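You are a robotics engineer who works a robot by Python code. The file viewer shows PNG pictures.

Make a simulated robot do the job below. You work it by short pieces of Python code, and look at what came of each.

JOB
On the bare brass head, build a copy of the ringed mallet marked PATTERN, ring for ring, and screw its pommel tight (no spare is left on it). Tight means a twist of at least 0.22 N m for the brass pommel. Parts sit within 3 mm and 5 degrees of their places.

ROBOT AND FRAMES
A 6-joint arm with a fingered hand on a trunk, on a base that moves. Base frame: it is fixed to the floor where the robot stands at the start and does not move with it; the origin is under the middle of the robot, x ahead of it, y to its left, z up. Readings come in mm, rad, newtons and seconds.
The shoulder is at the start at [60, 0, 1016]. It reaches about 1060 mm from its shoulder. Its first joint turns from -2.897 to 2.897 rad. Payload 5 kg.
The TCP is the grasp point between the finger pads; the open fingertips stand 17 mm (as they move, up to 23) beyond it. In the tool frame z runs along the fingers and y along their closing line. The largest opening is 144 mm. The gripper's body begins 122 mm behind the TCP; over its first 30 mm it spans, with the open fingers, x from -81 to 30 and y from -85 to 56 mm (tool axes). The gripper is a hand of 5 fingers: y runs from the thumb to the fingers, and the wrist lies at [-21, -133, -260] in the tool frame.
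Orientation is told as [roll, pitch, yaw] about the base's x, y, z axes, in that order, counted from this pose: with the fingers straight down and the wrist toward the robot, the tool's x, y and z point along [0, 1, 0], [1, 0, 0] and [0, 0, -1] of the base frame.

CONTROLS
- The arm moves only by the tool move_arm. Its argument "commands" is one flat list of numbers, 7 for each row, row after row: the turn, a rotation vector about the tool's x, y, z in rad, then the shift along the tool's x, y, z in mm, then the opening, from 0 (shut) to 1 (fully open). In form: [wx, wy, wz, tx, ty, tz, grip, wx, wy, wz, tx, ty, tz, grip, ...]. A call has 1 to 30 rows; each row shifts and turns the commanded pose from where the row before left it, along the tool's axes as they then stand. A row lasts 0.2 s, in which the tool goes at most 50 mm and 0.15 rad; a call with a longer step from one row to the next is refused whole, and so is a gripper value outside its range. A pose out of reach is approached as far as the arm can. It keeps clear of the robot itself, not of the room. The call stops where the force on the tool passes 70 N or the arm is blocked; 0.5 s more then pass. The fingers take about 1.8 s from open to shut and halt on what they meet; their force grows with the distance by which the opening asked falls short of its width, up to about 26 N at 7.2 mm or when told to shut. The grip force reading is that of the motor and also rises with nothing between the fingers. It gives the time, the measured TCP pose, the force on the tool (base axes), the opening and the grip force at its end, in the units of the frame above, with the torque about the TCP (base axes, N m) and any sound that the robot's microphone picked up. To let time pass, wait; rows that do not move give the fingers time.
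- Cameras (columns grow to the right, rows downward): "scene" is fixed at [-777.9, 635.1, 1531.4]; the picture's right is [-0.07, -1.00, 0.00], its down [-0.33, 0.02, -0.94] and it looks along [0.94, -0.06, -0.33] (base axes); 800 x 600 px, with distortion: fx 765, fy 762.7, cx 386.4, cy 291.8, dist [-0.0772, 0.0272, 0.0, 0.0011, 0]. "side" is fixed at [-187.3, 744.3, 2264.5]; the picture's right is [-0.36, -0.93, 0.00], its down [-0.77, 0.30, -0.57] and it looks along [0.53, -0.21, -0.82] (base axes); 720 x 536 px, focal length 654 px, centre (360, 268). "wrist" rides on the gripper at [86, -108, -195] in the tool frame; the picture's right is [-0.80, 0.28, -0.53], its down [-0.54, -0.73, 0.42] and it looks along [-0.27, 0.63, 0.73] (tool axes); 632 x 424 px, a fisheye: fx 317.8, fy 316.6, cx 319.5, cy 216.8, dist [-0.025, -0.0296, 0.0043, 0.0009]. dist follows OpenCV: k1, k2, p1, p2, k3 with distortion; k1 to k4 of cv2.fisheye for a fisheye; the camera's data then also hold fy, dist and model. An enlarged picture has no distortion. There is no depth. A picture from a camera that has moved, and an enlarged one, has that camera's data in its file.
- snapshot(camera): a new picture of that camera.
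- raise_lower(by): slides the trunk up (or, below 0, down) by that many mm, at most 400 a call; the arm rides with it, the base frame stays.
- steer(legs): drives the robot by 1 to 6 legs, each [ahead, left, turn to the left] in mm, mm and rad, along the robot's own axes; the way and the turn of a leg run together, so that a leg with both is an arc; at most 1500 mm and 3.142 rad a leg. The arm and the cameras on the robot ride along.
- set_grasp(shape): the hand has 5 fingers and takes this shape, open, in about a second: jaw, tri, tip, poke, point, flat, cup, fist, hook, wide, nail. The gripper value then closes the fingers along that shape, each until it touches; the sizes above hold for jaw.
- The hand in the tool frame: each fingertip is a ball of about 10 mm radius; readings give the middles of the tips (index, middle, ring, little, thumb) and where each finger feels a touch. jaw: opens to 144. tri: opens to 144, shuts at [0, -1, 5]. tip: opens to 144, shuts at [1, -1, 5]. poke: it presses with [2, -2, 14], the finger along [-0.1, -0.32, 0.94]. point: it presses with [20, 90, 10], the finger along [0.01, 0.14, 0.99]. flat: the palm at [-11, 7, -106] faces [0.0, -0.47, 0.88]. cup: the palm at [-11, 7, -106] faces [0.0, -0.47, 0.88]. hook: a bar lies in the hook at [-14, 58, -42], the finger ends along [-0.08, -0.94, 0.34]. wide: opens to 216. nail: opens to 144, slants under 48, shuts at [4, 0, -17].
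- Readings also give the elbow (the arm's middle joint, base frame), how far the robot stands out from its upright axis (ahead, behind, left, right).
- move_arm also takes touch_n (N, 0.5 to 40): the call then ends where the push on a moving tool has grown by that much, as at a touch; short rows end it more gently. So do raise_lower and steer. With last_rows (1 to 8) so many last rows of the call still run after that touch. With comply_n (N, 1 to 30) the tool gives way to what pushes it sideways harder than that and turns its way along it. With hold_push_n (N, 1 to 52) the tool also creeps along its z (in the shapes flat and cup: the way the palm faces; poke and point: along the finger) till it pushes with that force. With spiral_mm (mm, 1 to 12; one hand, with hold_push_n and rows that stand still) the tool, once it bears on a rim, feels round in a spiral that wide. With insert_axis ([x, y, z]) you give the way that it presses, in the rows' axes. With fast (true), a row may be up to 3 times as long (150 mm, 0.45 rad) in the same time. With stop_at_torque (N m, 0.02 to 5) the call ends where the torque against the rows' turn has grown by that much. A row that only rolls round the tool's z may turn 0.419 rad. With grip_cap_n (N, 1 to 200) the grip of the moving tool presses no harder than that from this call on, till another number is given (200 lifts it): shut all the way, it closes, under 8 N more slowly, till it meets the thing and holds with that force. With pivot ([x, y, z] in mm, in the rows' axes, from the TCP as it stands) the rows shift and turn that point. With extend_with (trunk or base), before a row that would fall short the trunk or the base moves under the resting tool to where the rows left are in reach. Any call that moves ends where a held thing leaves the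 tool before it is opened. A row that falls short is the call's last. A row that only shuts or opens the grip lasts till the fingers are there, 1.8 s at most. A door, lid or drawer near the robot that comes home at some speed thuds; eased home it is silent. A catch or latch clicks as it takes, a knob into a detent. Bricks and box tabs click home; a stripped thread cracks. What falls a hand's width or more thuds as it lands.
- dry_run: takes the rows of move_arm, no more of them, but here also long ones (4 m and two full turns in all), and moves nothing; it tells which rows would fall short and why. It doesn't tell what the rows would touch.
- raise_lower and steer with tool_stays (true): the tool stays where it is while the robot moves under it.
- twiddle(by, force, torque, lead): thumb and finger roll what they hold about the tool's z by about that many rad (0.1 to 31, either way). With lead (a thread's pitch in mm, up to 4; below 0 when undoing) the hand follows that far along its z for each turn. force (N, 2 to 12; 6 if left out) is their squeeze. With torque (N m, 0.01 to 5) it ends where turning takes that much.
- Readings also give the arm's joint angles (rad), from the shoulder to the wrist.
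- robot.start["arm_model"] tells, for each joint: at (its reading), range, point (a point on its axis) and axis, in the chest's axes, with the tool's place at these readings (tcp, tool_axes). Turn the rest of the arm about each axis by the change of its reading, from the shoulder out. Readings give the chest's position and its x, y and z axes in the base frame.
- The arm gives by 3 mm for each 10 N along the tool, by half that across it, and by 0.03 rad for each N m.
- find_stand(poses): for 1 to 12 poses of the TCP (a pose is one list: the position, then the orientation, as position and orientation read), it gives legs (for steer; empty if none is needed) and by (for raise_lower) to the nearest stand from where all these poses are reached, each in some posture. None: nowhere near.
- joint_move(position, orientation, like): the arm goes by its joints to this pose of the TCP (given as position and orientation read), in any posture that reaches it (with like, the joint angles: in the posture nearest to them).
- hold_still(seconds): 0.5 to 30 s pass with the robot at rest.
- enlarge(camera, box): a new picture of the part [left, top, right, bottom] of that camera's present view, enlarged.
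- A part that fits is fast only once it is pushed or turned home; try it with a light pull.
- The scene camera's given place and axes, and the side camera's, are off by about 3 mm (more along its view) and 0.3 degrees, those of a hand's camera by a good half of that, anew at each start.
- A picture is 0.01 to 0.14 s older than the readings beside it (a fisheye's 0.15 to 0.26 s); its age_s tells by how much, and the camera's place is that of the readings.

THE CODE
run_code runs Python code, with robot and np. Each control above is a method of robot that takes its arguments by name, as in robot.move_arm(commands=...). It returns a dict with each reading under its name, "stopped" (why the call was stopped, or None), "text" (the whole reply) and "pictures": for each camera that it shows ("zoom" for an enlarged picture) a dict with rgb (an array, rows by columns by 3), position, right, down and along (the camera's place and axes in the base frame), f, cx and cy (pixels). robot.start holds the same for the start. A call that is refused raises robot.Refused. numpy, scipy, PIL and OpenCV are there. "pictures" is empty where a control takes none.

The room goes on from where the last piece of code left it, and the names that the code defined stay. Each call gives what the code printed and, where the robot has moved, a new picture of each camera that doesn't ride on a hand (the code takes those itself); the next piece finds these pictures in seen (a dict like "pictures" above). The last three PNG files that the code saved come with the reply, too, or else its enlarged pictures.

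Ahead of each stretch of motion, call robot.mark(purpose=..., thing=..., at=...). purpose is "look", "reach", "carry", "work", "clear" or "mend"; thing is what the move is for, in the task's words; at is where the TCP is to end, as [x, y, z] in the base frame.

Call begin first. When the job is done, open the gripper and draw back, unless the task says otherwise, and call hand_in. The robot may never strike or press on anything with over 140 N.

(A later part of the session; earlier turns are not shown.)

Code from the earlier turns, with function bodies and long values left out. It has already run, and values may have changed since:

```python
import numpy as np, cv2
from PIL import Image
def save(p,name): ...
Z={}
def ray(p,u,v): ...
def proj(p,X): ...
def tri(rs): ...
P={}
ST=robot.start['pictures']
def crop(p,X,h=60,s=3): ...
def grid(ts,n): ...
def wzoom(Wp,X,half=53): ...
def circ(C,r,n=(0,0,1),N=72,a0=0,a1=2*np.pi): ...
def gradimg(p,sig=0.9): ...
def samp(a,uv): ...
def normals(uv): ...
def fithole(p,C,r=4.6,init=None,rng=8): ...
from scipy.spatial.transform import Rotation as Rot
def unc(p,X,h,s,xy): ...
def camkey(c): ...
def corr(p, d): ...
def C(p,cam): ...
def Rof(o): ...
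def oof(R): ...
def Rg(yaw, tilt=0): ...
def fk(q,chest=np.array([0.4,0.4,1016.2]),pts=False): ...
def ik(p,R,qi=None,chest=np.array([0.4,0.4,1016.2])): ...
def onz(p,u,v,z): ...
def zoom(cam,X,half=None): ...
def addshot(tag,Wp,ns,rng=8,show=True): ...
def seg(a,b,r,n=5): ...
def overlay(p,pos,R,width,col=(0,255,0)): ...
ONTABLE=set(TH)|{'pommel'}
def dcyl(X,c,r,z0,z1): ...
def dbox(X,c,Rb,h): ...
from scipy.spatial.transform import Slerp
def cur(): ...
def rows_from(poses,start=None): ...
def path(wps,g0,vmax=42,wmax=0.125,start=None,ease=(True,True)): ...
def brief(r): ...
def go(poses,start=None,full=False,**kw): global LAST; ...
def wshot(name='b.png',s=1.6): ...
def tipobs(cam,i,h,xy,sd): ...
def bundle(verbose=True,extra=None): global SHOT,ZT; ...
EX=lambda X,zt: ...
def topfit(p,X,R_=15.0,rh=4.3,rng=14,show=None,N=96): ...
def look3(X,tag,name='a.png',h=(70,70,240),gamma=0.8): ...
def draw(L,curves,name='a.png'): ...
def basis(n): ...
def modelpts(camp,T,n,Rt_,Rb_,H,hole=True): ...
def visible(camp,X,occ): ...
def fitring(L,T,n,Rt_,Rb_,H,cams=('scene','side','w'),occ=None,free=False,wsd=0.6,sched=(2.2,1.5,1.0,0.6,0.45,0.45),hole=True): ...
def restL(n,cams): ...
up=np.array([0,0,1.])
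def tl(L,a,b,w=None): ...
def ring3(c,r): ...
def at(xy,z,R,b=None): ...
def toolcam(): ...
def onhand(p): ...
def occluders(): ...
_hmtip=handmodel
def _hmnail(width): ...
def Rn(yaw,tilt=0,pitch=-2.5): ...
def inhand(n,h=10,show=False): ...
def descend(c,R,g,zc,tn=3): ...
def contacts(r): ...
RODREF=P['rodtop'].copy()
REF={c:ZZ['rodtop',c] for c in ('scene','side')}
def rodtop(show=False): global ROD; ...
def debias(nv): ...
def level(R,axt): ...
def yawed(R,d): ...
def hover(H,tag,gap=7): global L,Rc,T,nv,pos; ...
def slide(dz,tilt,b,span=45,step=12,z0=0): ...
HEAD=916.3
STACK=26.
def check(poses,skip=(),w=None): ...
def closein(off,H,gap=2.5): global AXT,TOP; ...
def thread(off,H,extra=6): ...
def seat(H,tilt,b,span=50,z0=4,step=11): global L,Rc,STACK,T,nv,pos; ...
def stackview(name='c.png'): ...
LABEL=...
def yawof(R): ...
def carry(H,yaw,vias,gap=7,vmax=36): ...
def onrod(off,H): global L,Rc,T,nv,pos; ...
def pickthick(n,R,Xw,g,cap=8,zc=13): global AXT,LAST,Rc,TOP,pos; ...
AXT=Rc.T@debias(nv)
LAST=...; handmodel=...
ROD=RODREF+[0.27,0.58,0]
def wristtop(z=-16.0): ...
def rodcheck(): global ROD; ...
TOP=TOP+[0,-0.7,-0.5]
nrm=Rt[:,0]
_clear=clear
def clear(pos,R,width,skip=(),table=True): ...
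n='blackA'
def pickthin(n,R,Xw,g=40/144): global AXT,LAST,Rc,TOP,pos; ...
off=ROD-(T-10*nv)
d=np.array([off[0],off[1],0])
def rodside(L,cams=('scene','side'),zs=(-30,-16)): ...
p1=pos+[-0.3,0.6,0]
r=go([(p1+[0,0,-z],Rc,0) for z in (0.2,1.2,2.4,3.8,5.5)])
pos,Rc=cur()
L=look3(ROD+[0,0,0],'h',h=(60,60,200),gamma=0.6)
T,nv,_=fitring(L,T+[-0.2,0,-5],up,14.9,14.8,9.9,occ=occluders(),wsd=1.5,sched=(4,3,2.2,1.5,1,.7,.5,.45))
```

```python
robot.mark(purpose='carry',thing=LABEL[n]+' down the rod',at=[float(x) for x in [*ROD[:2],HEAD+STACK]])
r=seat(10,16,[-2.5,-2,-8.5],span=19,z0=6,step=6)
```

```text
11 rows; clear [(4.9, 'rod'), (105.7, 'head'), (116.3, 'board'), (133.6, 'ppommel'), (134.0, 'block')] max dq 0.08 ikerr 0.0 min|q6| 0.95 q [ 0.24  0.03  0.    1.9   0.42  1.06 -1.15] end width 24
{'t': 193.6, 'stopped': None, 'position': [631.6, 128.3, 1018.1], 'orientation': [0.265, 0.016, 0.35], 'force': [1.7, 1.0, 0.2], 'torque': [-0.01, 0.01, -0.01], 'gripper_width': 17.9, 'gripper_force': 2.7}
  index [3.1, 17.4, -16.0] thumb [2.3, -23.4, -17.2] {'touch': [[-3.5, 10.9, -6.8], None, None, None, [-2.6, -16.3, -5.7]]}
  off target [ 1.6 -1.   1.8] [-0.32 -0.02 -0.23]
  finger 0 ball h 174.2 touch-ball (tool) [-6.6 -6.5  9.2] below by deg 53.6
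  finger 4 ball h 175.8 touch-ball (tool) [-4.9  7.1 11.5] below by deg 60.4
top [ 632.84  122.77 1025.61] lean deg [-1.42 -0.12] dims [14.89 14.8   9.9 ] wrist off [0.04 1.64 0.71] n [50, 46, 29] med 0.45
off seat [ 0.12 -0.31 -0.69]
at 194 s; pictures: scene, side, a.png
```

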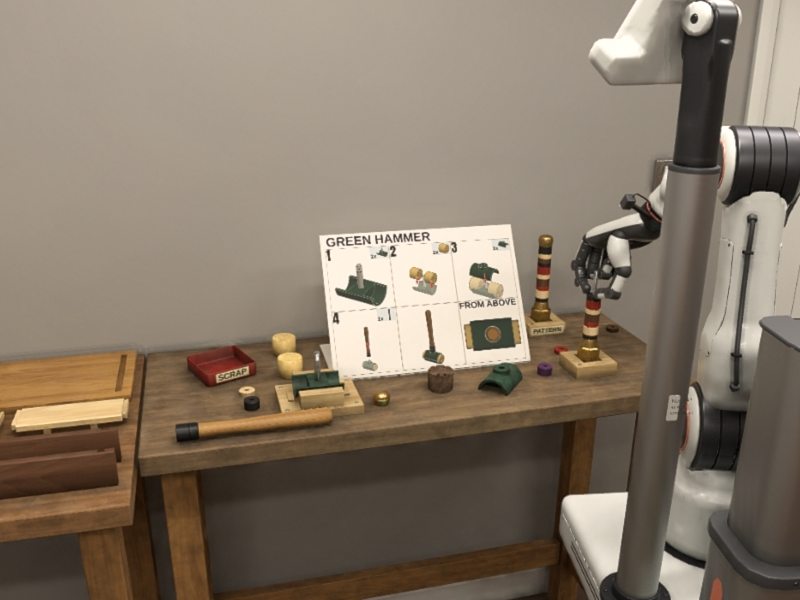

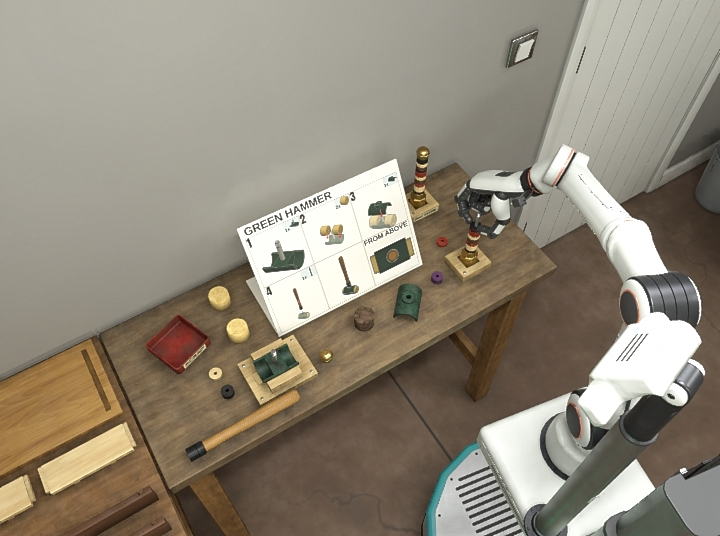

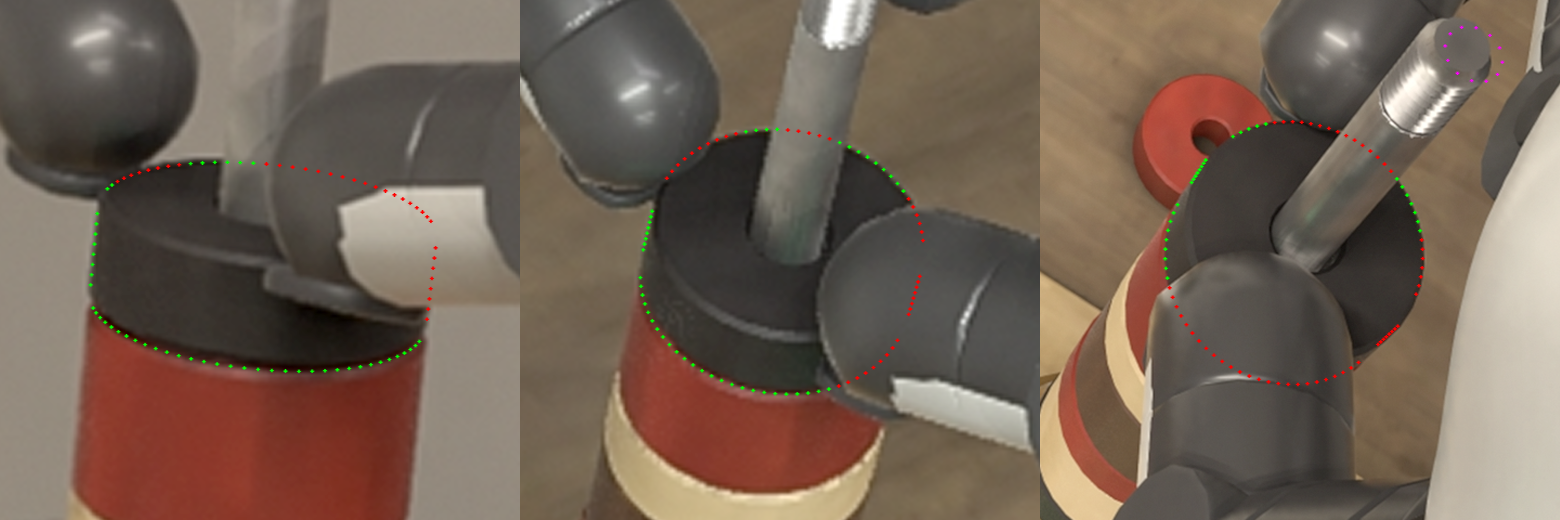

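```python
BALLN=np.array([3.7,-1.0,-17.0]);BALL=BALLN
pos,Rc=cur();lat=Rc[:,0]*[1,1,0];lat/=np.linalg.norm(lat)
n='brownthin';R=Rn(15);g=40/144
pre=at(P[n],ZT+29,R,BALLN)
robot.mark(purpose='clear',thing=LABEL['blackA']+' on the rod',at=[float(x) for x in pos-lat*45])
ps1=[(pos+[0,0,0.3],Rc,0.28)]
ps=path([(pos-lat*46+[0,0,2],Rc,g),(np.array([760,25,975.]),Rn(17,5),g),(pre+[-12,2,26],R,g),(pre,R,g)],0.28,vmax=38)
if check(ps,skip=['stack',n],w=40)>3:
    r=go(ps1)
    robot.mark(purpose='reach',thing=LABEL[n],at=[float(x) for x in at(P[n],ZT+10,R,BALLN)])
    r=go(ps);Xw=inhand(n);rodcheck();stackview()
```

```text
11 rows; clear [(10.7, 'rod'), (37.2, 'table'), (60.4, 'wall'), (96.2, 'pattern'), (96.9, 'ppommel')] max dq 0.09 ikerr 0.0 min|q6| 0.68 q [ 0.28  0.64  0.    1.4   0.46  0.68 -1.16] end width 40
{'t': 195.1, 'stopped': None, 'position': [631.5, 128.1, 1018.1], 'orientation': [0.265, 0.016, 0.35], 'force': [-0.1, -0.2, 0.0], 'torque': [-0.03, 0.0, -0.01], 'gripper_width': 40.0, 'gripper_force': 0.2}
  index [2.1, 31.3, -15.9] thumb [2.3, -31.9, -17.5] {}
  off target [-0.1 -0.2 -0.3] [0. 0. 0.]
{'t': 198.0, 'stopped': None, 'position': [841.9, -5.5, 871.8], 'orientation': [0.005, -0.042, 0.265], 'force': [0.7, 0.9, 0.1], 'torque': [-0.05, 0.03, -0.03], 'gripper_width': 40.0, 'gripper_force': 0.1}
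  index [2.1, 31.3, -15.9] thumb [1.7, -31.3, -16.9] {}
  off target [-1.   2.  -0.2] [0.25 0.16 0.2 ]
seen [840.1  -1.9 869.9] vs [840.2  -4.4 869.9] 4.84 0.38
  rod scene [-1.  -0.4] 0.94  rod side [-0.8 -0.8] 0.97  shift [0.48 0.15] res [0.14]
at 198 s; pictures: scene, side, b.png, c.png
```

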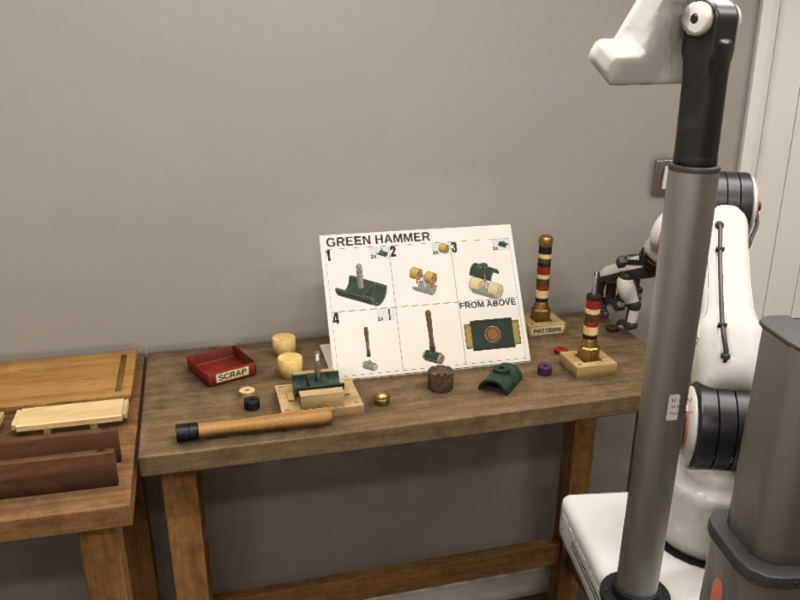

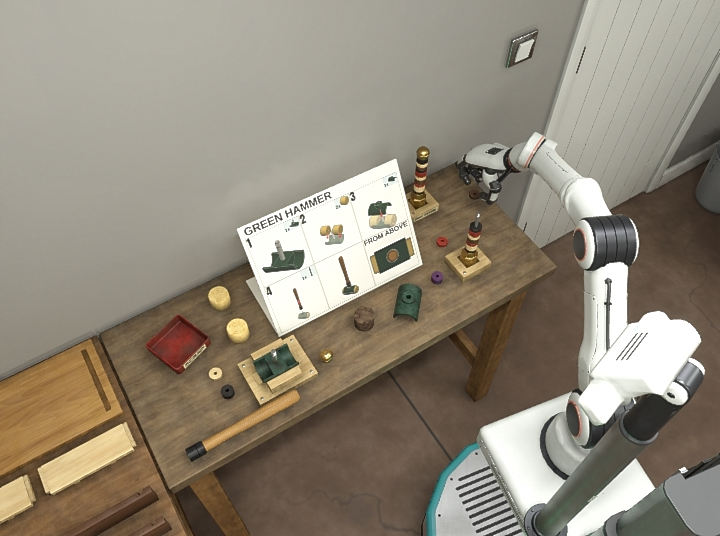

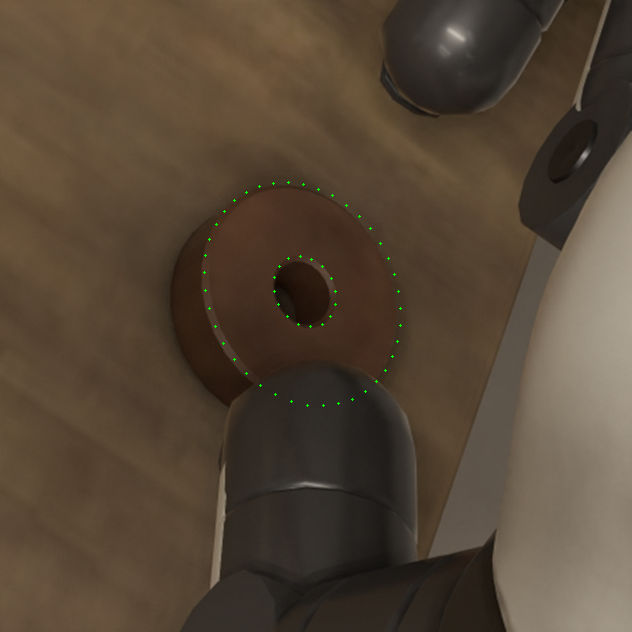

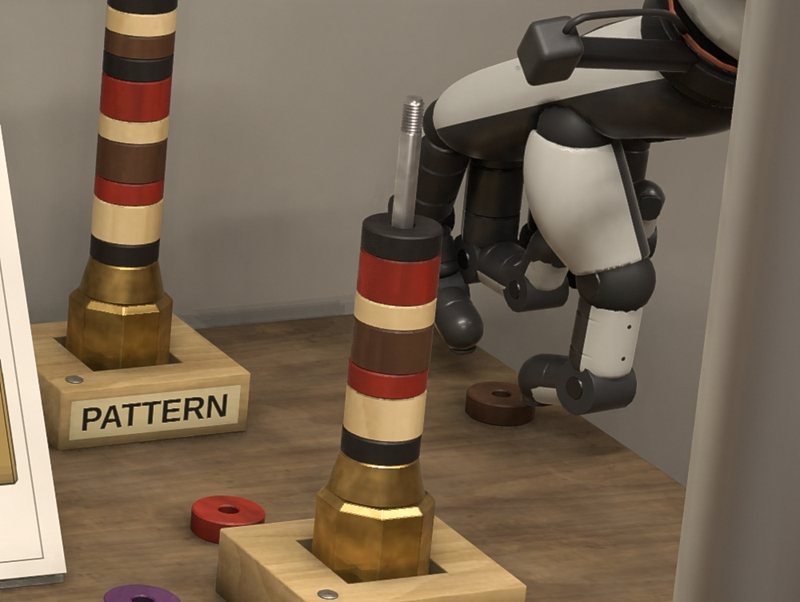

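```python
def pickthin(n,R,Xw,g=40/144):
    global LAST,TOP,AXT,pos,Rc
    r=descend(0.75*Xw+0.25*P[n],R,g,10);contacts(r)
    pos,Rc=cur()
    if (pos+Rc@BALL)[2]-ZT>14: print('too high');return False
    t=wristtop();d=t[0]-3.5
    if abs(d)>0.9:
        lat=Rc[:,0]*[1,1,0];lat/=np.linalg.norm(lat);p1=pos+lat*(d+np.sign(d)*0.2)+[0,0,0.3]
        r=go([(p1,Rc,g)]);t=wristtop()
    r=robot.move_arm(commands=[0,0,0,0,0,0,0.0]*4,grip_cap_n=5,hold_push_n=5);LAST=r;brief(r);contacts(r)
    pos,Rc=cur()
    robot.mark(purpose='carry',thing=LABEL[n]+' onto the rod',at=[float(x) for x in [*ROD[:2],HEAD+STACK-6]])
    r=go([(pos+[0,0,5],Rc,0),(pos+[0,0,13],Rc,0)]);a=contacts(r)
    pos,Rc=cur();AXT=Rc.T@up
    TOP=wristtop()+[-0.5,-0.3,0.3]
    return r['stopped'] is None and None not in a and np.mean(a)<12
ok=pickthin(n,R,Xw,g);print(ok)
```

```text
{'t': 199.8, 'stopped': "stopped in row 7: the force on the tool changed by as much as was asked; the commanded pose now lies on the row's line, as far along as the tool got", 'position': [843.1, -7.1, 854.6], 'orientation': [-0.005, -0.047, 0.258], 'force': [0.8, -0.1, -0.4], 'torque': [0.01, 0.01, 0.0], 'gripper_width': 40.5, 'gripper_force': 0.1}
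  index [2.1, 31.3, -15.9] thumb [2.1, -30.7, -18.0] {}
  off target [ 0.3 -1.5  7.1] [-0.23 -0.26 -0.23]
  no touch 0
  no touch 4
top in tool [  5.   -2.5 -16.1] 0.53
{'t': 200.3, 'stopped': None, 'position': [844.4, -6.5, 856.5], 'orientation': [-0.005, -0.047, 0.258], 'force': [-0.6, -0.4, -1.0], 'torque': [0.04, -0.02, 0.01], 'gripper_width': 40.3, 'gripper_force': 0.0}
  index [2.1, 31.3, -15.9] thumb [2.2, -31.0, -16.9] {}
  off target [ 1.7 -1.1  1.6] [0. 0. 0.]
top in tool [  3.7  -2.5 -16.1] 0.53
{'t': 202.9, 'stopped': None, 'position': [844.2, -4.9, 854.6], 'orientation': [-0.006, -0.049, 0.257], 'force': [-1.1, -0.9, 5.0], 'torque': [0.01, 0.01, 0.0], 'gripper_width': 22.2, 'gripper_force': 4.5}
  index [3.9, 20.1, -16.2] thumb [2.5, -25.3, -18.0] {'touch': [[4.0, 11.7, -14.6], None, None, None, [4.1, -19.6, -13.7]]}
  finger 0 ball h 11.8 touch-ball (tool) [ 0.1 -8.4  1.6] below by deg 13.6
  finger 4 ball h 11.4 touch-ball (tool) [1.6 5.7 4.3] below by deg 33.4
{'t': 203.7, 'stopped': None, 'position': [843.8, -5.2, 864.6], 'orientation': [-0.006, -0.049, 0.257], 'force': [1.1, 0.5, 0.3], 'torque': [0.01, 0.0, -0.02], 'gripper_width': 21.4, 'gripper_force': 4.6}
  index [3.9, 20.1, -16.2] thumb [2.5, -25.3, -18.0] {'touch': [[3.6, 11.7, -14.4], None, None, None, [4.1, -15.1, -16.1]]}
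  off target [-0.4 -0.3 -3. ] [0. 0. 0.]
  finger 0 ball h 21.8 touch-ball (tool) [-0.3 -8.4  1.8] below by deg 14.9
  finger 4 ball h 21.4 touch-ball (tool) [ 1.6 10.2  1.9] below by deg 7.7
top in tool [  3.6   0.4 -16. ] 0.44
True
at 204 s; pictures: scene, side, b.png
```

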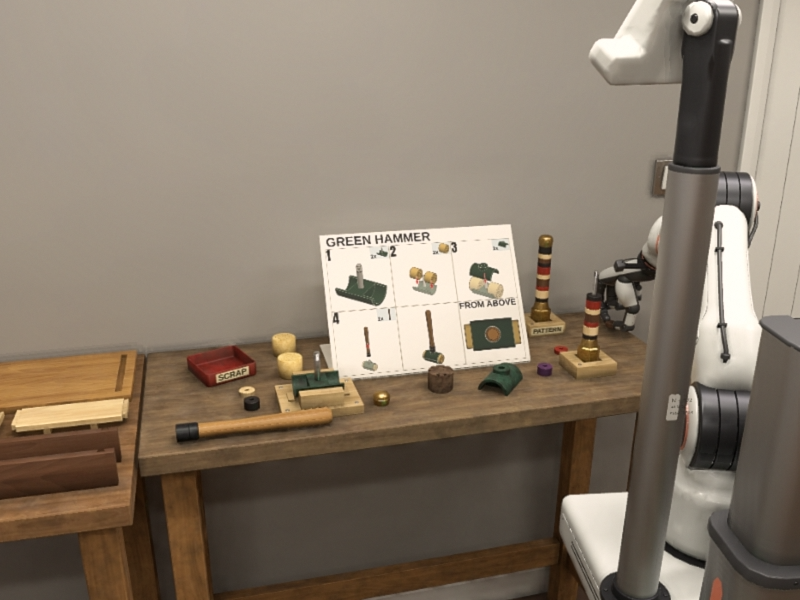

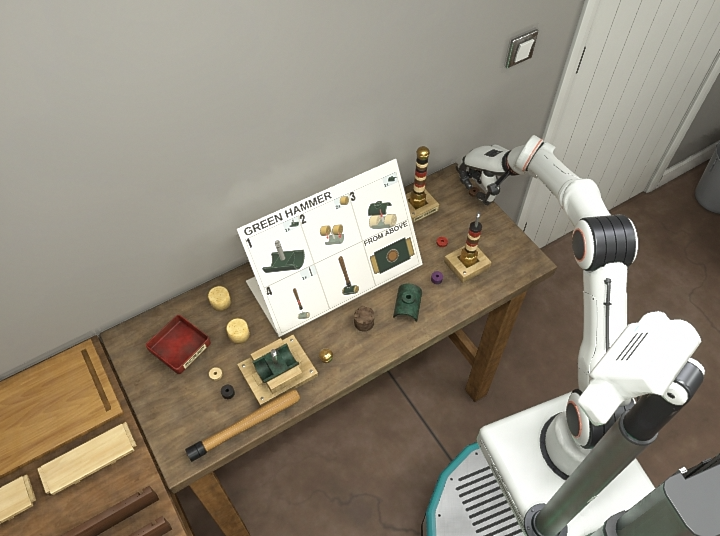

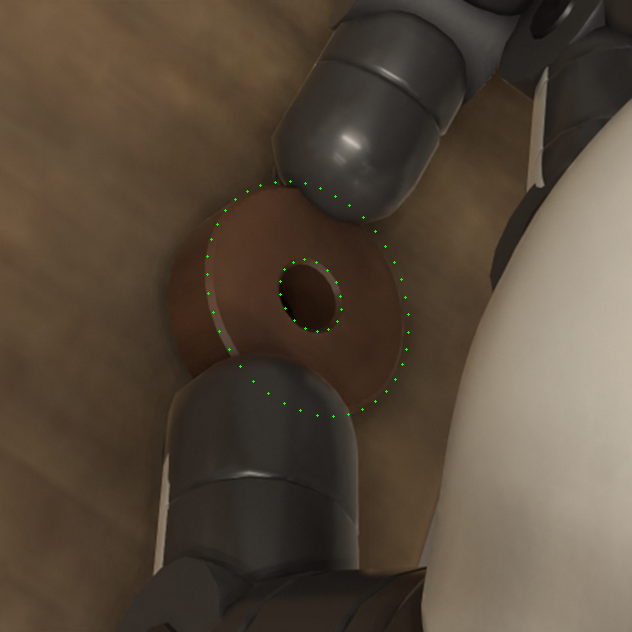

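```python
def creep(sec=1.0):
    global LAST
    pos,Rc=cur();X=pos+Rc@TOP
    box=[262,205,368,276];a=robot.enlarge(camera='wrist',box=box)['pictures']['zoom']
    r=robot.hold_still(seconds=sec);LAST=r;brief(r);contacts(r)
    b=robot.enlarge(camera='wrist',box=box)['pictures']['zoom']
    pa,pb=onhand(a),onhand(b);X=cur()[0]+cur()[1]@TOP
    ua=topfit(pa,X,rh=4.6,rng=25)[0];ub=topfit(pb,X,rh=4.6,rng=25)[0]
    print('creep mm',((ub-ua)/pa['f']*225).round(2));Image.fromarray(np.hstack([a['rgb'],b['rgb']]).astype(np.uint8)).save('b.png')
creep()
```

```text
{'t': 204.7, 'stopped': None, 'position': [843.9, -5.3, 864.3], 'orientation': [-0.006, -0.047, 0.257], 'force': [-0.2, 0.8, 1.2], 'torque': [0.02, -0.04, -0.01], 'gripper_width': 21.4, 'gripper_force': 4.7}
  index [3.9, 20.1, -16.2] thumb [2.5, -25.3, -18.0] {'touch': [[3.3, 12.5, -13.8], None, None, None, [4.1, -15.5, -16.9]]}
  finger 0 ball h 21.5 touch-ball (tool) [-0.6 -7.6  2.4] below by deg 20.1
  finger 4 ball h 21.2 touch-ball (tool) [1.6 9.8 1.1] below by deg 3.7
creep mm [ 0.   -0.03]
at 205 s; pictures: scene, side, b.png
```

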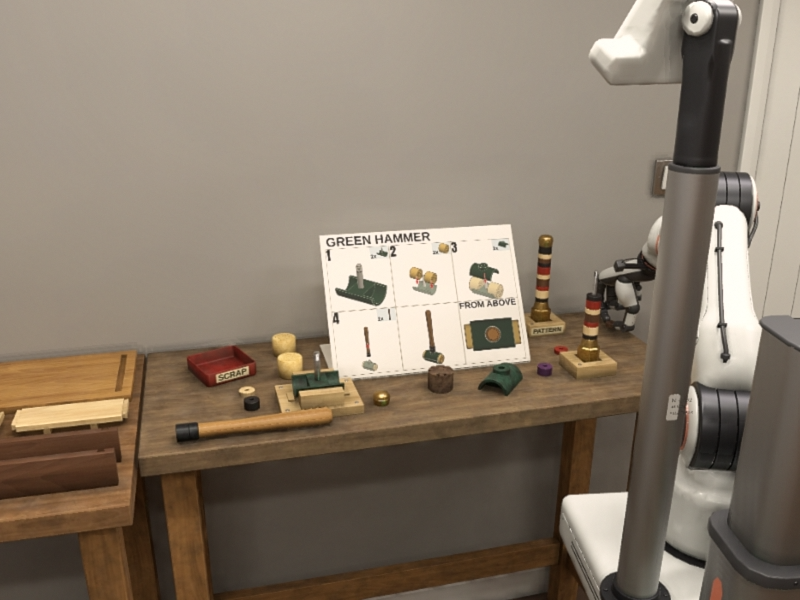

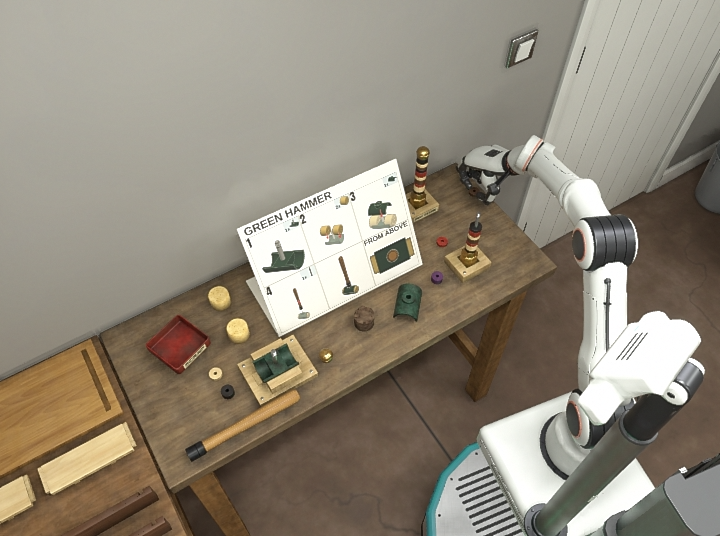

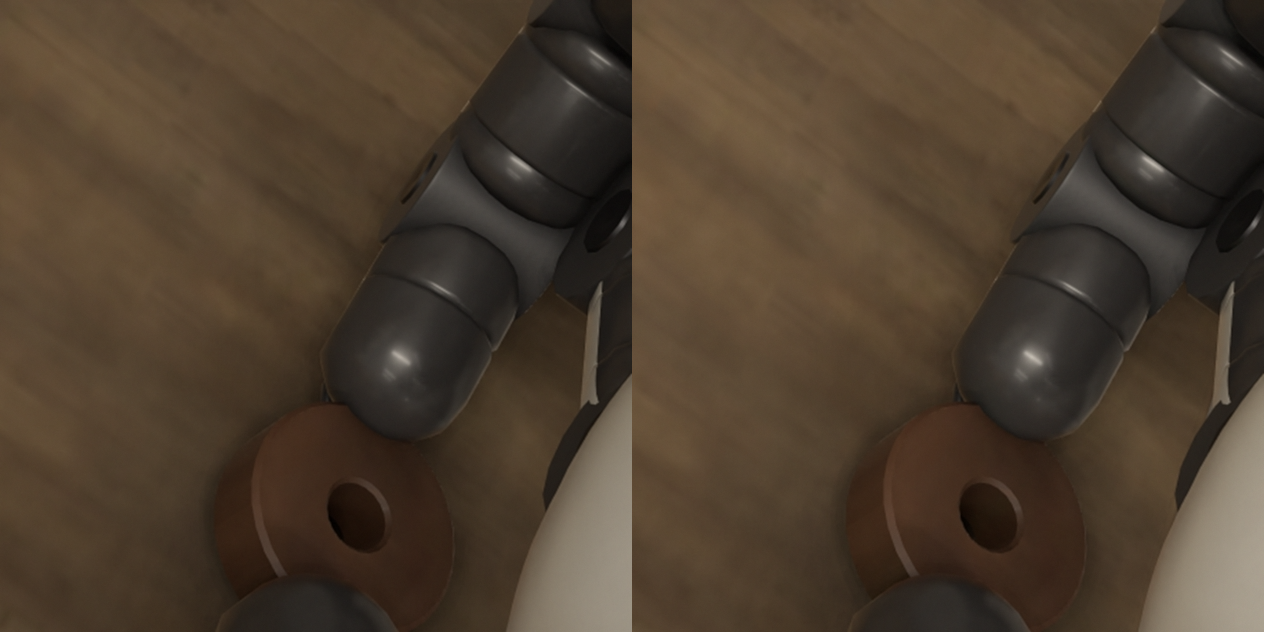

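```python
def closein(off,H,gap=2.5):
    global TOP,AXT
    pos,Rc=cur();TOP=(T-pos)@Rc;AXT=Rc.T@nv
    lean=np.degrees(np.arccos(nv[2]));R2=level(Rc,AXT) if lean>2.5 else Rc
    B0=T-H*nv;BT=Rc.T@(B0-pos);d=ROD+[0,0,min(gap,-off[2])]-B0;sl=Slerp([0,1],Rot.from_matrix([Rc,R2]));ps=[]
    for f,fz in ([(.3,.15),(.7,.45),(1,.8),(1,1)] if lean>2.5 else [(.5,.3),(1,.75),(1,1)]):
        Ri=sl(f).as_matrix();ps.append((B0+d*[f,f,fz]-Ri@BT,Ri,0))
    r=go(ps);return hover(H,'h')
def onrod(off,H):
    global T,nv,L,pos,Rc
    if np.hypot(*off[:2])>1.0 or np.degrees(np.arccos(nv[2]))>4: off=closein(off,H)
    if np.hypot(*off[:2])>1.4: print('not lined up');return False
    T0=T.copy();p0=cur()[0];r=thread(off,H);contacts(r)
    pos,Rc=cur();X=T0+pos-p0;X[:2]=ROD[:2]
    L=look3(X-[0,0,H/2],'h2');T,nv,_=fitring(L,X,up,14.9,14.8,H-.1,occ=occluders(),hole=False,sched=(3,2,1.2,.7,.5));print('top-rod',(T-ROD).round(1),'in tool',((T-pos)@Rc).round(1),TOP.round(1))
    return r['stopped'] is None and T[2]<ROD[2] and r['force'][2]<2.5
ONTABLE.discard(n);H=10;pos,Rc=cur()
off=carry(H,22,[(pos+[-6,2,35],0.05),(pos+[-55,25,140],0.35),([700,85,np.nan],0.8)],gap=8,vmax=34)
if off is not None:
    ok=onrod(off,H);print(ok)
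    if ok: r=seat(10,6,[3.3,-1.5,-16.0],span=16,z0=0,step=8)
```

```text
part-rod 8.0
13 rows; clear [(12.6, 'rod'), (34.0, 'table'), (57.0, 'stack'), (64.5, 'wall'), (76.3, 'ppommel')] max dq 0.1 ikerr 0.0 min|q6| 0.67 q [ 0.15 -0.13  0.    1.89  0.21  0.94 -1.01] end width 24
{'t': 207.7, 'stopped': None, 'position': [634.0, 120.1, 1080.0], 'orientation': [-0.001, -0.051, 0.386], 'force': [0.0, 0.1, 0.1], 'torque': [0.02, -0.02, -0.02], 'gripper_width': 21.9, 'gripper_force': 4.9}
  index [3.9, 20.1, -16.2] thumb [2.5, -25.3, -18.0] {'touch': [[4.3, 12.1, -15.3], None, None, None, [3.7, -15.8, -16.0]]}
  off target [-0.5 -0.4  1.5] [0.31 0.   0.13]
  finger 0 ball h 237.3 touch-ball (tool) [ 0.4 -8.   0.9] below by deg 9.3
  finger 4 ball h 236.8 touch-ball (tool) [1.2 9.5 2. ] below by deg 8.9
top [ 632.45  120.8  1095.43] lean deg [-0.6  -0.85] dims [14.9  14.79  9.9 ] wrist off [ 0.07  0.13 -1.53] n [60, 78, 58] med 0.45
rod - ring bottom [ 0.27  2.27 -9.27]
{'t': 208.4, 'stopped': None, 'position': [634.8, 121.8, 1073.5], 'orientation': [0.001, -0.05, 0.386], 'force': [0.5, -0.7, -0.6], 'torque': [-0.02, -0.01, 0.01], 'gripper_width': 21.9, 'gripper_force': 5.1}
  index [3.9, 20.1, -16.2] thumb [2.5, -25.3, -18.0] {'touch': [[3.3, 12.1, -15.2], None, None, None, [3.9, -15.8, -16.2]]}
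  off target [ 0.5 -0.6  0.3] [0.08 0.1  0.01]
top [ 632.63  124.07 1088.85] lean deg [ 0.02 -0.72] dims [14.89 14.79  9.9 ] wrist off [ 0.15  0.61 -1.77] n [67, 81, 65] med 0.54
rod - ring bottom [ 0.2  -0.98 -2.7 ]
{'t': 210.8, 'stopped': None, 'position': [634.8, 120.5, 1053.0], 'orientation': [0.002, -0.05, 0.385], 'force': [-0.4, 0.1, 0.1], 'torque': [0.03, 0.01, 0.01], 'gripper_width': 22.0, 'gripper_force': 5.4}
  index [3.9, 20.1, -16.2] thumb [3.7, -25.4, -18.7] {'touch': [[3.6, 11.5, -15.0], None, None, None, [3.8, -15.9, -16.6]]}
  off target [-0.2 -0.3 -1.8] [ 0.05  0.02 -0.05]
  finger 0 ball h 210.3 touch-ball (tool) [-0.3 -8.6  1.2] below by deg 10.8
  finger 4 ball h 210.5 touch-ball (tool) [0.1 9.5 2.1] below by deg 9.6
top [ 633.49  122.29 1068.87] lean deg [-0.42 -2.44] dims [14.9  14.67  9.9 ] wrist off [-0.06 -0.05 -1.6 ] n [40, 54, 38] med 0.37
top-rod [ 0.8 -1.  -7.3] in tool [  2.2   0.3 -15.9] [  1.2  -0.4 -15.5]
True
6 rows; clear [(5.6, 'rod'), (108.6, 'head'), (120.1, 'board'), (135.8, 'ppommel'), (136.9, 'block')] max dq 0.05 ikerr 0.0 min|q6| 0.9 q [ 0.2  -0.05  0.    1.97  0.41  0.9  -1.15] end width 24
{'t': 212.5, 'stopped': None, 'position': [634.7, 122.6, 1019.9], 'orientation': [0.104, -0.048, 0.381], 'force': [-0.7, 0.0, -0.3], 'torque': [0.02, -0.02, -0.01], 'gripper_width': 22.0, 'gripper_force': 4.8}
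  index [3.9, 20.1, -16.2] thumb [3.7, -25.4, -18.7] {'touch': [[4.3, 12.2, -15.4], None, None, None, [4.0, -15.6, -15.9]]}
  off target [ 0.5  0.5 -0.5] [-0.19  0.03  0.06]
  finger 0 ball h 177.4 touch-ball (tool) [ 0.4 -7.9  0.8] below by deg 8.2
  finger 4 ball h 177.7 touch-ball (tool) [0.3 9.8 2.8] below by deg 12.9
top [ 632.68  121.95 1036.03] lean deg [-2.53 -4.85] dims [14.91 14.8   9.9 ] wrist off [ 0.05  0.92 -0.04] n [32, 48, 33] med 0.54
off seat [-0.01 -1.29 -0.27]
at 213 s; pictures: scene, side, a.png
```

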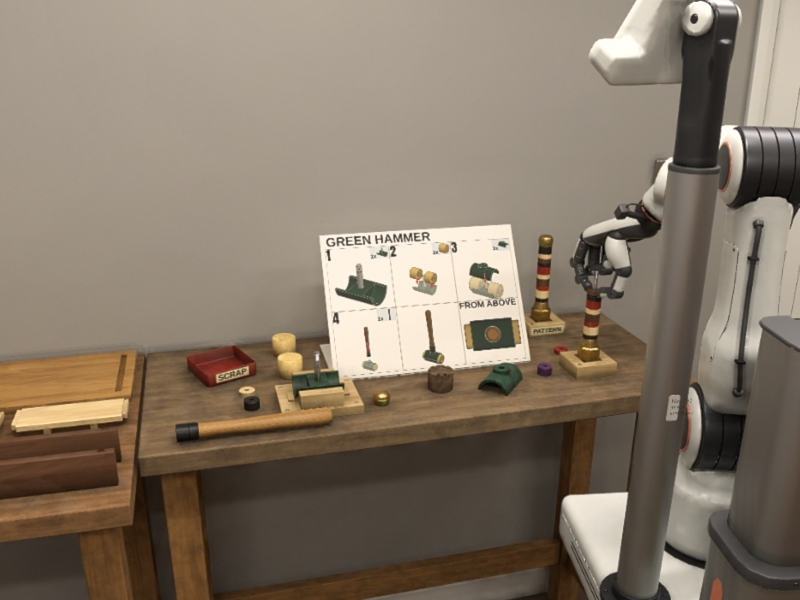

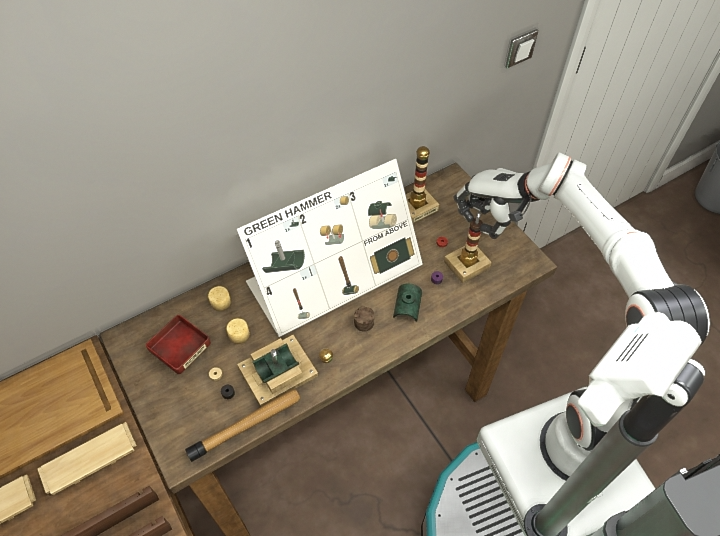

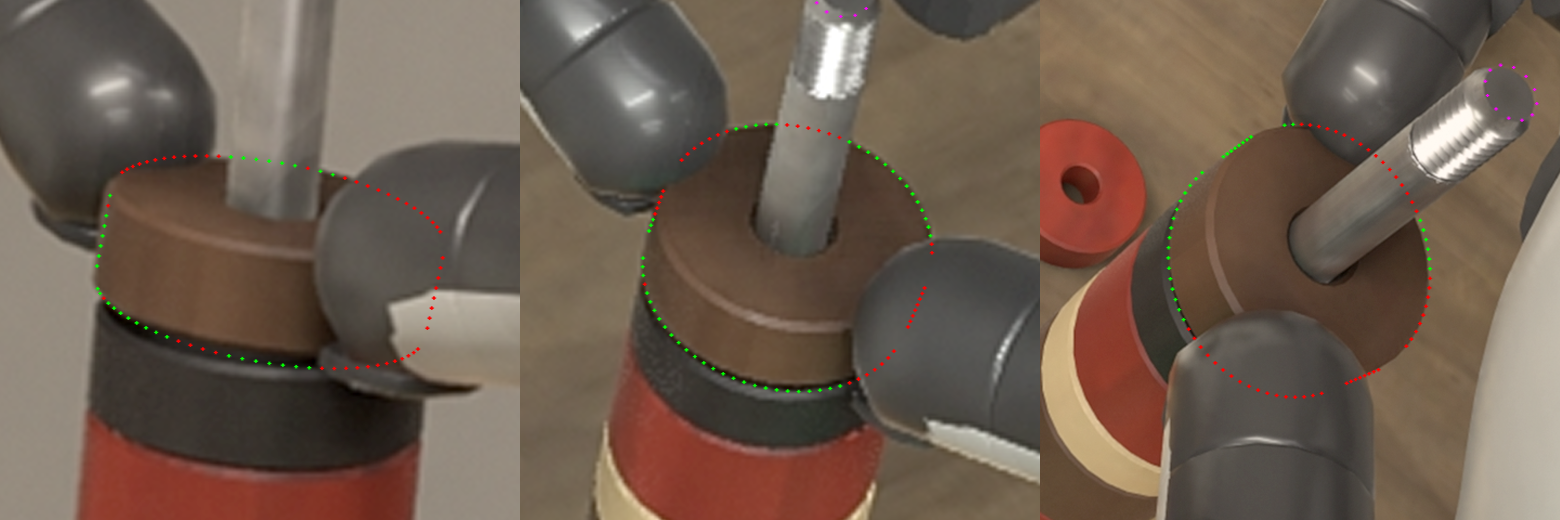

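```python
s4=C(Z['sc4'],'scene');d2=C(Z['sd2'],'side')
JBL,e=tri([ray(s4,469,290),ray(d2,144,218)]);print(JBL,e)
JC=[onz(d2,*uv,JBL[2]) for uv in [(144,218),(213,343),(383,250),(310,133)]];print(np.round(JC,1))
WPL=[tri([ray(s4,*a),ray(d2,*b)])[0] for a,b in [((508,74),(90,14)),((534,161),(143,108))]];print(np.round(WPL,1))
TFR,e=tri([ray(s4,384,184),ray(d2,62,146)]);print(TFR,e)
TC=[onz(s4,*uv,TFR[2]) for uv in [(384,184),(281,113),(79,163),(172,244)]];print(np.round(TC,1))
HA=onz(d2,5,490,876);HB=onz(d2,322,314,876);print(HA,HB)
for nm,a,b in [('front jaw L',(573,317),(232,274)),('shell back L',(543,242),(190,211)),('shell front L',(561,306),(222,269)),('rear jaw L',(548,231),(183,192)),('stop',(519,321),(187,251))]:
    print(nm,np.round(tri([ray(s4,*a),ray(d2,*b)])[0],1))
JCc=np.mean(JC,0);ex=(JC[0]-JC[1]+JC[3]-JC[2]);ex/=np.linalg.norm(ex);RJ=np.stack([ex,np.cross(up,ex),up],1)
jh=np.array([np.linalg.norm(JC[0]-JC[1])/2,np.linalg.norm(JC[0]-JC[3])/2,(JBL[2]-ZT)/2]);print(JCc,jh,np.degrees(np.arctan2(ex[1],ex[0])))
TCc=np.mean(TC,0);tx=TC[1]-TC[0];tx/=np.linalg.norm(tx);RT=np.stack([tx,np.cross(up,tx),up],1);th=np.array([np.linalg.norm(TC[1]-TC[0])/2+3,np.linalg.norm(TC[3]-TC[0])/2+3,(TFR[2]-ZT)/2])
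def clear(pos,R,width,skip=(),table=True):
    S=handmodel(width);X=pos+S[:,:3]@R.T;rr=S[:,3];D={}
    D['wall']=970-X@nrm
    D['jig']=dbox(X,np.array([*JCc[:2],ZT+jh[2]]),RJ,jh)
    D['vice']=dbox(X,np.array([*JCc[:2],890]),RJ,np.array([48,42,28]))
    D['tray']=dbox(X,np.array([*TCc[:2],ZT+th[2]]),RT,th)
    for i,w_ in enumerate(WPL): D['wplug%d'%i]=dcyl(X,w_,26,850,w_[2])
    t=np.clip((X-HA)@(HB-HA)/np.sum((HB-HA)**2),0,1);D['handle']=np.linalg.norm(X-HA-t[:,None]*(HB-HA),axis=1)-17
    return sorted(_clear(pos,R,width,list(skip)+['jig','vice'],table)+[(round(float((v-rr).min()),1),k) for k,v in D.items() if k not in skip])
q_=[-0.95,0.9,0,1.0,-0.2,0.7,-0.1]
for yaw in [-25,-20,35,40,45,50,55,60,100,105,110]:
    R=Rn(yaw);p_=at(P['creamthinB'],ZT+10.5,R,BALLN);q,e=ik(p_,R,q_,np.array(LAST['chest position']))
    print('  ',yaw,clear(p_,R,38,skip=['creamthinB'],table=False)[:4],q.round(2),round(e))
```

```text
[567.30747021 758.98903278 876.56002   ] [0.4162872092010137, 0.4162872092009359]
[[567.4 758.6 876.6]
 [446.6 737.6 876.6]
 [472.5 592.2 876.6]
 [592.2 613.  876.6]]
[[750.9 751.3 902.6]
 [649.1 733.7 901.1]]
[643.33247368 802.47515341 894.13831096] [0.038956953458754856, 0.03895695345878443]
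[[643.3 802.5 894.1]
 [729.3 859.6 894.1]
 [676.2 945.8 894.1]
 [585.5 889.4 894.1]]
[392.82797043 910.2434689  876.        ] [439.13673141 653.26343008 876.        ]
front jaw L [482.2 709.  904.5]
shell back L [541.6 724.  910.8]
shell front L [487.9 714.5 906.8]
rear jaw L [561.9 723.8 906.3]
stop [524.7 734.9 882.1]
[519.66056348 675.34366863 876.56002   ] [61.27905141 73.83619734  8.32307673] 9.85816412135062
   -25 [(6.9, 'blackthick'), (9.3, 'vice'), (11.6, 'tray'), (17.6, 'wplug1')] [-1.17  1.35  0.    0.21 -1.28  1.85  1.01] 35
   -20 [(2.2, 'blackthick'), (7.4, 'tray'), (12.0, 'vice'), (21.9, 'wplug1')] [-1.16  1.35  0.    0.21 -1.25  1.8   0.96] 26
   35 [(-14.5, 'tray'), (-3.5, 'blackthick'), (12.3, 'jig'), (17.9, 'wplug1')] [-1.04  0.9   0.    1.   -0.65  0.75  0.51] 0
   40 [(-14.3, 'tray'), (1.5, 'blackthick'), (8.0, 'jig'), (18.5, 'wplug1')] [-1.02  0.89  0.    1.01 -0.54  0.7   0.38] 0
   45 [(-13.6, 'tray'), (4.0, 'jig'), (5.9, 'blackthick'), (19.0, 'wplug1')] [-1.    0.89  0.    1.02 -0.43  0.66  0.22] 0
   50 [(-12.5, 'tray'), (0.2, 'jig'), (10.2, 'blackthick'), (20.4, 'wplug1')] [-0.99  0.89  0.    1.02 -0.3   0.64  0.04] 0
   55 [(-10.9, 'tray'), (-3.2, 'jig'), (13.7, 'blackthick'), (22.7, 'wplug1')] [-0.97  0.89  0.    1.01 -0.17  0.63 -0.15] 0
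   60 [(-8.9, 'tray'), (-6.3, 'jig'), (17.0, 'blackthick'), (25.2, 'vice')] [-0.95  0.9   0.    0.99 -0.05  0.65 -0.34] 0
   100 [(-1.5, 'jig'), (6.6, 'tray'), (20.0, 'vice'), (33.7, 'wplug1')] [-0.84  1.34  0.    0.21  0.17  1.4  -1.41] 2
   105 [(3.6, 'jig'), (6.6, 'tray'), (22.4, 'vice'), (29.6, 'wplug1')] [-0.84  1.34  0.    0.21  0.19  1.44 -1.51] 10
   110 [(6.6, 'tray'), (8.5, 'jig'), (24.1, 'board'), (25.4, 'vice')] [-0.83  1.35  0.    0.21  0.2   1.48 -1.61] 18
at 213 s; pictures: none, as the robot has not moved
```

```python
_hmtip0=_hmtip
def _hmtip(width):
    S=_hmtip0(width);F=[]
    for x,z in [(-15,-44),(-37,-48),(-59,-56)]:
        F+=seg([x,42,-97],[x,42,z],11.5,4)+seg([x,42,z],[x,7,z],11,4)+seg([x,7,z],[x,-8,z-24],10,2)
    return np.vstack([S[:23],F,S[53:]])
print(len(_hmtip0(40)),len(_hmtip(40)))
handmodel=_hmnail
HD=0.0
def ikb(p,R,qi,base):
    Rb=Rot.from_euler('z',base[2]).as_matrix();c=np.array([base[0],base[1],0])
    return ik(Rb.T@(p-c),Rb.T@R,qi,np.array([0,0,1016.2]))
for yaw in [-24,-27,-30,-35,-40,-50,-60,-65,-70]:
    R=Rn(yaw);p_=at(P['creamthinB'],ZT+10.5,R,BALLN)
    print('  ',yaw,clear(p_,R,38,skip=['creamthinB'],table=False)[:5])
for base in [(100,125,0.6),(110,135,0.6),(100,135,0.8),(115,150,0.7)]:
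    Rb=Rot.from_euler('z',base[2]).as_matrix();c=np.array([base[0],base[1],0])
    print(base,'mast u',proj(ST['scene'],c+Rb@[-45,160,1220])[0].round(),'shoulder u',proj(ST['scene'],c+Rb@[60,0,1016])[0].round())
    for yaw in (-27,-32):
        R=Rn(yaw);q,e=ikb(at(P['creamthinB'],ZT+10,R,BALLN),R,[-0.5,1,0,0.9,-1.2,1.6,1],base);print('   ',yaw,q.round(2),round(e,1))
    R=Rn(22);q,e=ikb(ROD,R,[0.8,0,0,1.9,0.3,1,-1],base);js=fk(q,np.array([0,0,1016.2]),True)[2];print('    rod',q.round(2),'elbow u',proj(ST['scene'],c+Rb@js[3])[0].round())
print('now mast',proj(ST['scene'],np.array([2,267,1220.]))[0],'elbow',proj(ST['scene'],np.array(LAST['elbow']))[0])
```

```text
85 85
   -24 [(6.1, 'blackthick'), (9.7, 'vice'), (10.7, 'tray'), (16.9, 'jig'), (18.4, 'wplug1')]
   -27 [(8.1, 'vice'), (8.6, 'blackthick'), (13.6, 'tray'), (16.0, 'wplug1'), (16.3, 'jig')]
   -30 [(5.4, 'vice'), (11.2, 'blackthick'), (14.0, 'wplug1'), (15.9, 'jig'), (16.6, 'tray')]
   -35 [(2.7, 'vice'), (11.3, 'wplug1'), (14.9, 'blackthick'), (15.7, 'jig'), (22.1, 'tray')]
   -40 [(3.3, 'vice'), (9.8, 'wplug1'), (15.3, 'jig'), (18.3, 'blackthick'), (27.7, 'tray')]
   -50 [(8.1, 'vice'), (10.4, 'wplug1'), (15.2, 'jig'), (19.2, 'blackthick'), (39.3, 'tray')]
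   -60 [(12.9, 'jig'), (15.0, 'vice'), (15.6, 'blackthick'), (15.6, 'wplug1'), (43.7, 'tray')]
   -65 [(8.1, 'jig'), (14.4, 'blackthick'), (19.1, 'vice'), (19.6, 'wplug1'), (38.5, 'tray')]
   -70 [(3.3, 'jig'), (13.6, 'blackthick'), (23.6, 'vice'), (24.2, 'wplug1'), (33.3, 'tray')]
(100, 125, 0.6) mast u [707. 326.] shoulder u [679. 411.]
    -27 [-0.59  1.15  0.    0.55 -1.27  1.85  1.15] 0.0
    -32 [-0.59  1.34  0.    0.21 -1.4   2.1   0.98] 0.7
    rod [ 0.9  -0.21  0.    1.98  0.27  1.04 -1.2 ] elbow u [719. 167.]
(110, 135, 0.6) mast u [694. 322.] shoulder u [669. 408.]
    -27 [-0.6   1.07  0.    0.71 -1.24  1.78  1.23] 0.0
    -32 [-0.6   1.15  0.    0.56 -1.3   1.93  1.18] 0.0
    rod [ 0.93 -0.23  0.    1.99  0.27  1.06 -1.24] elbow u [707. 167.]
(100, 135, 0.8) mast u [730. 332.] shoulder u [668. 414.]
    -27 [-0.37  1.06  0.    0.73 -1.23  1.75  1.23] 0.0
    -32 [-0.37  1.14  0.    0.58 -1.28  1.89  1.19] 0.0
    rod [ 1.14 -0.17  0.    1.94  0.28  1.06 -1.25] elbow u [705. 166.]
(115, 150, 0.7) mast u [695. 324.] shoulder u [656. 408.]
    -27 [-0.49  0.97  0.    0.88 -1.21  1.69  1.31] 0.0
    -32 [-0.49  1.03  0.    0.77 -1.25  1.82  1.29] 0.0
    rod [ 1.08 -0.21  0.    1.98  0.29  1.09 -1.31] elbow u [689. 166.]
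now mast [665.47987961 316.77957315] elbow [762.78694044 167.29910329]
at 213 s; pictures: none, as the robot has not moved
```

```python
pos,Rc=cur();lat=Rc[:,0]*[1,1,0];lat/=np.linalg.norm(lat)
n='creamthinB';g=39/144
up1=pos+[-25,8,88]
robot.mark(purpose='clear',thing=LABEL['brownthin']+' on the rod',at=[float(x) for x in up1])
ps=path([(pos-lat*3+[0,0,52],Rc,g),(up1,Rn(10),g)],0.28,vmax=30)
if check(ps,skip=['stack'],w=39)>3:
    r=go([(pos,Rc,0.28)]);r=go(ps)
    stackview();rodcheck()
    robot.mark(purpose='reach',thing=LABEL[n],at=[float(x) for x in at(P[n],ZT+10,Rn(-26),BALLN)])
    r=robot.steer(legs=[[70,18,0.75]]);LAST=r;print(r['text'])
```

```text
6 rows; clear [(7.3, 'rod'), (111.5, 'head'), (117.2, 'board'), (130.4, 'ppommel'), (133.5, 'pattern')] max dq 0.24 ikerr 0.0 min|q6| 0.93 q [ 0.06 -0.24  0.    1.92 -0.04  0.93 -0.57] end width 39
{'t': 214.3, 'stopped': None, 'position': [634.6, 122.9, 1020.1], 'orientation': [0.104, -0.048, 0.381], 'force': [0.5, 0.4, 0.6], 'torque': [0.0, 0.01, 0.0], 'gripper_width': 39.6, 'gripper_force': 0.1}
  index [2.0, 30.1, -15.9] thumb [2.8, -30.9, -17.8] {}
  off target [-0.1  0.3  0.2] [0. 0. 0.]
{'t': 216.0, 'stopped': None, 'position': [608.8, 130.5, 1110.5], 'orientation': [-0.005, -0.05, 0.176], 'force': [0.4, 0.9, 0.2], 'torque': [-0.02, -0.03, -0.02], 'gripper_width': 39.6, 'gripper_force': 0.2}
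  index [2.0, 30.1, -15.9] thumb [1.7, -30.5, -18.3] {}
  off target [-0.9 -0.1  2.6] [-0.22 -0.41  0.07]
  rod scene [ 0.4 -0.6] 0.79  rod side [ 0.2 -1. ] 0.98  shift [ 0.46 -0.3 ] res [0.19]
t: 218.4
position: [497.6, 550.3, 1109.7]
orientation: [-0.004, -0.046, 0.934]
force: [0.2, 0.6, -0.1]
torque: [0.0, 0.02, -0.02]
gripper_width: 39.6
gripper_force: 0.2
shape: nail
fingertips: [[2.0, 30.1, -15.9], [-11.3, -5.4, -67.1], [-35.3, -10.2, -79.0], [-51.9, -11.3, -88.5], [1.7, -30.5, -18.3]]
joint angles: [0.063, -0.244, 0.0, 1.922, -0.035, 0.929, -0.583]
elbow: [110.1, 157.5, 1370.4]
trunk travel left (down, up): [-425.0, 165.0]
robot x, y, heading: [102.2, 148.1, 0.757]
stands out: [647.0, 319.0, 319.0, 319.0]
chest position: [104.8, 148.5, 1016.1]
chest axes: [[0.7284, 0.6852, -0.0004], [-0.6852, 0.7284, -0.0004], [0.0, 0.0006, 1.0]]
at 218 s; pictures: scene, side, c.png
```

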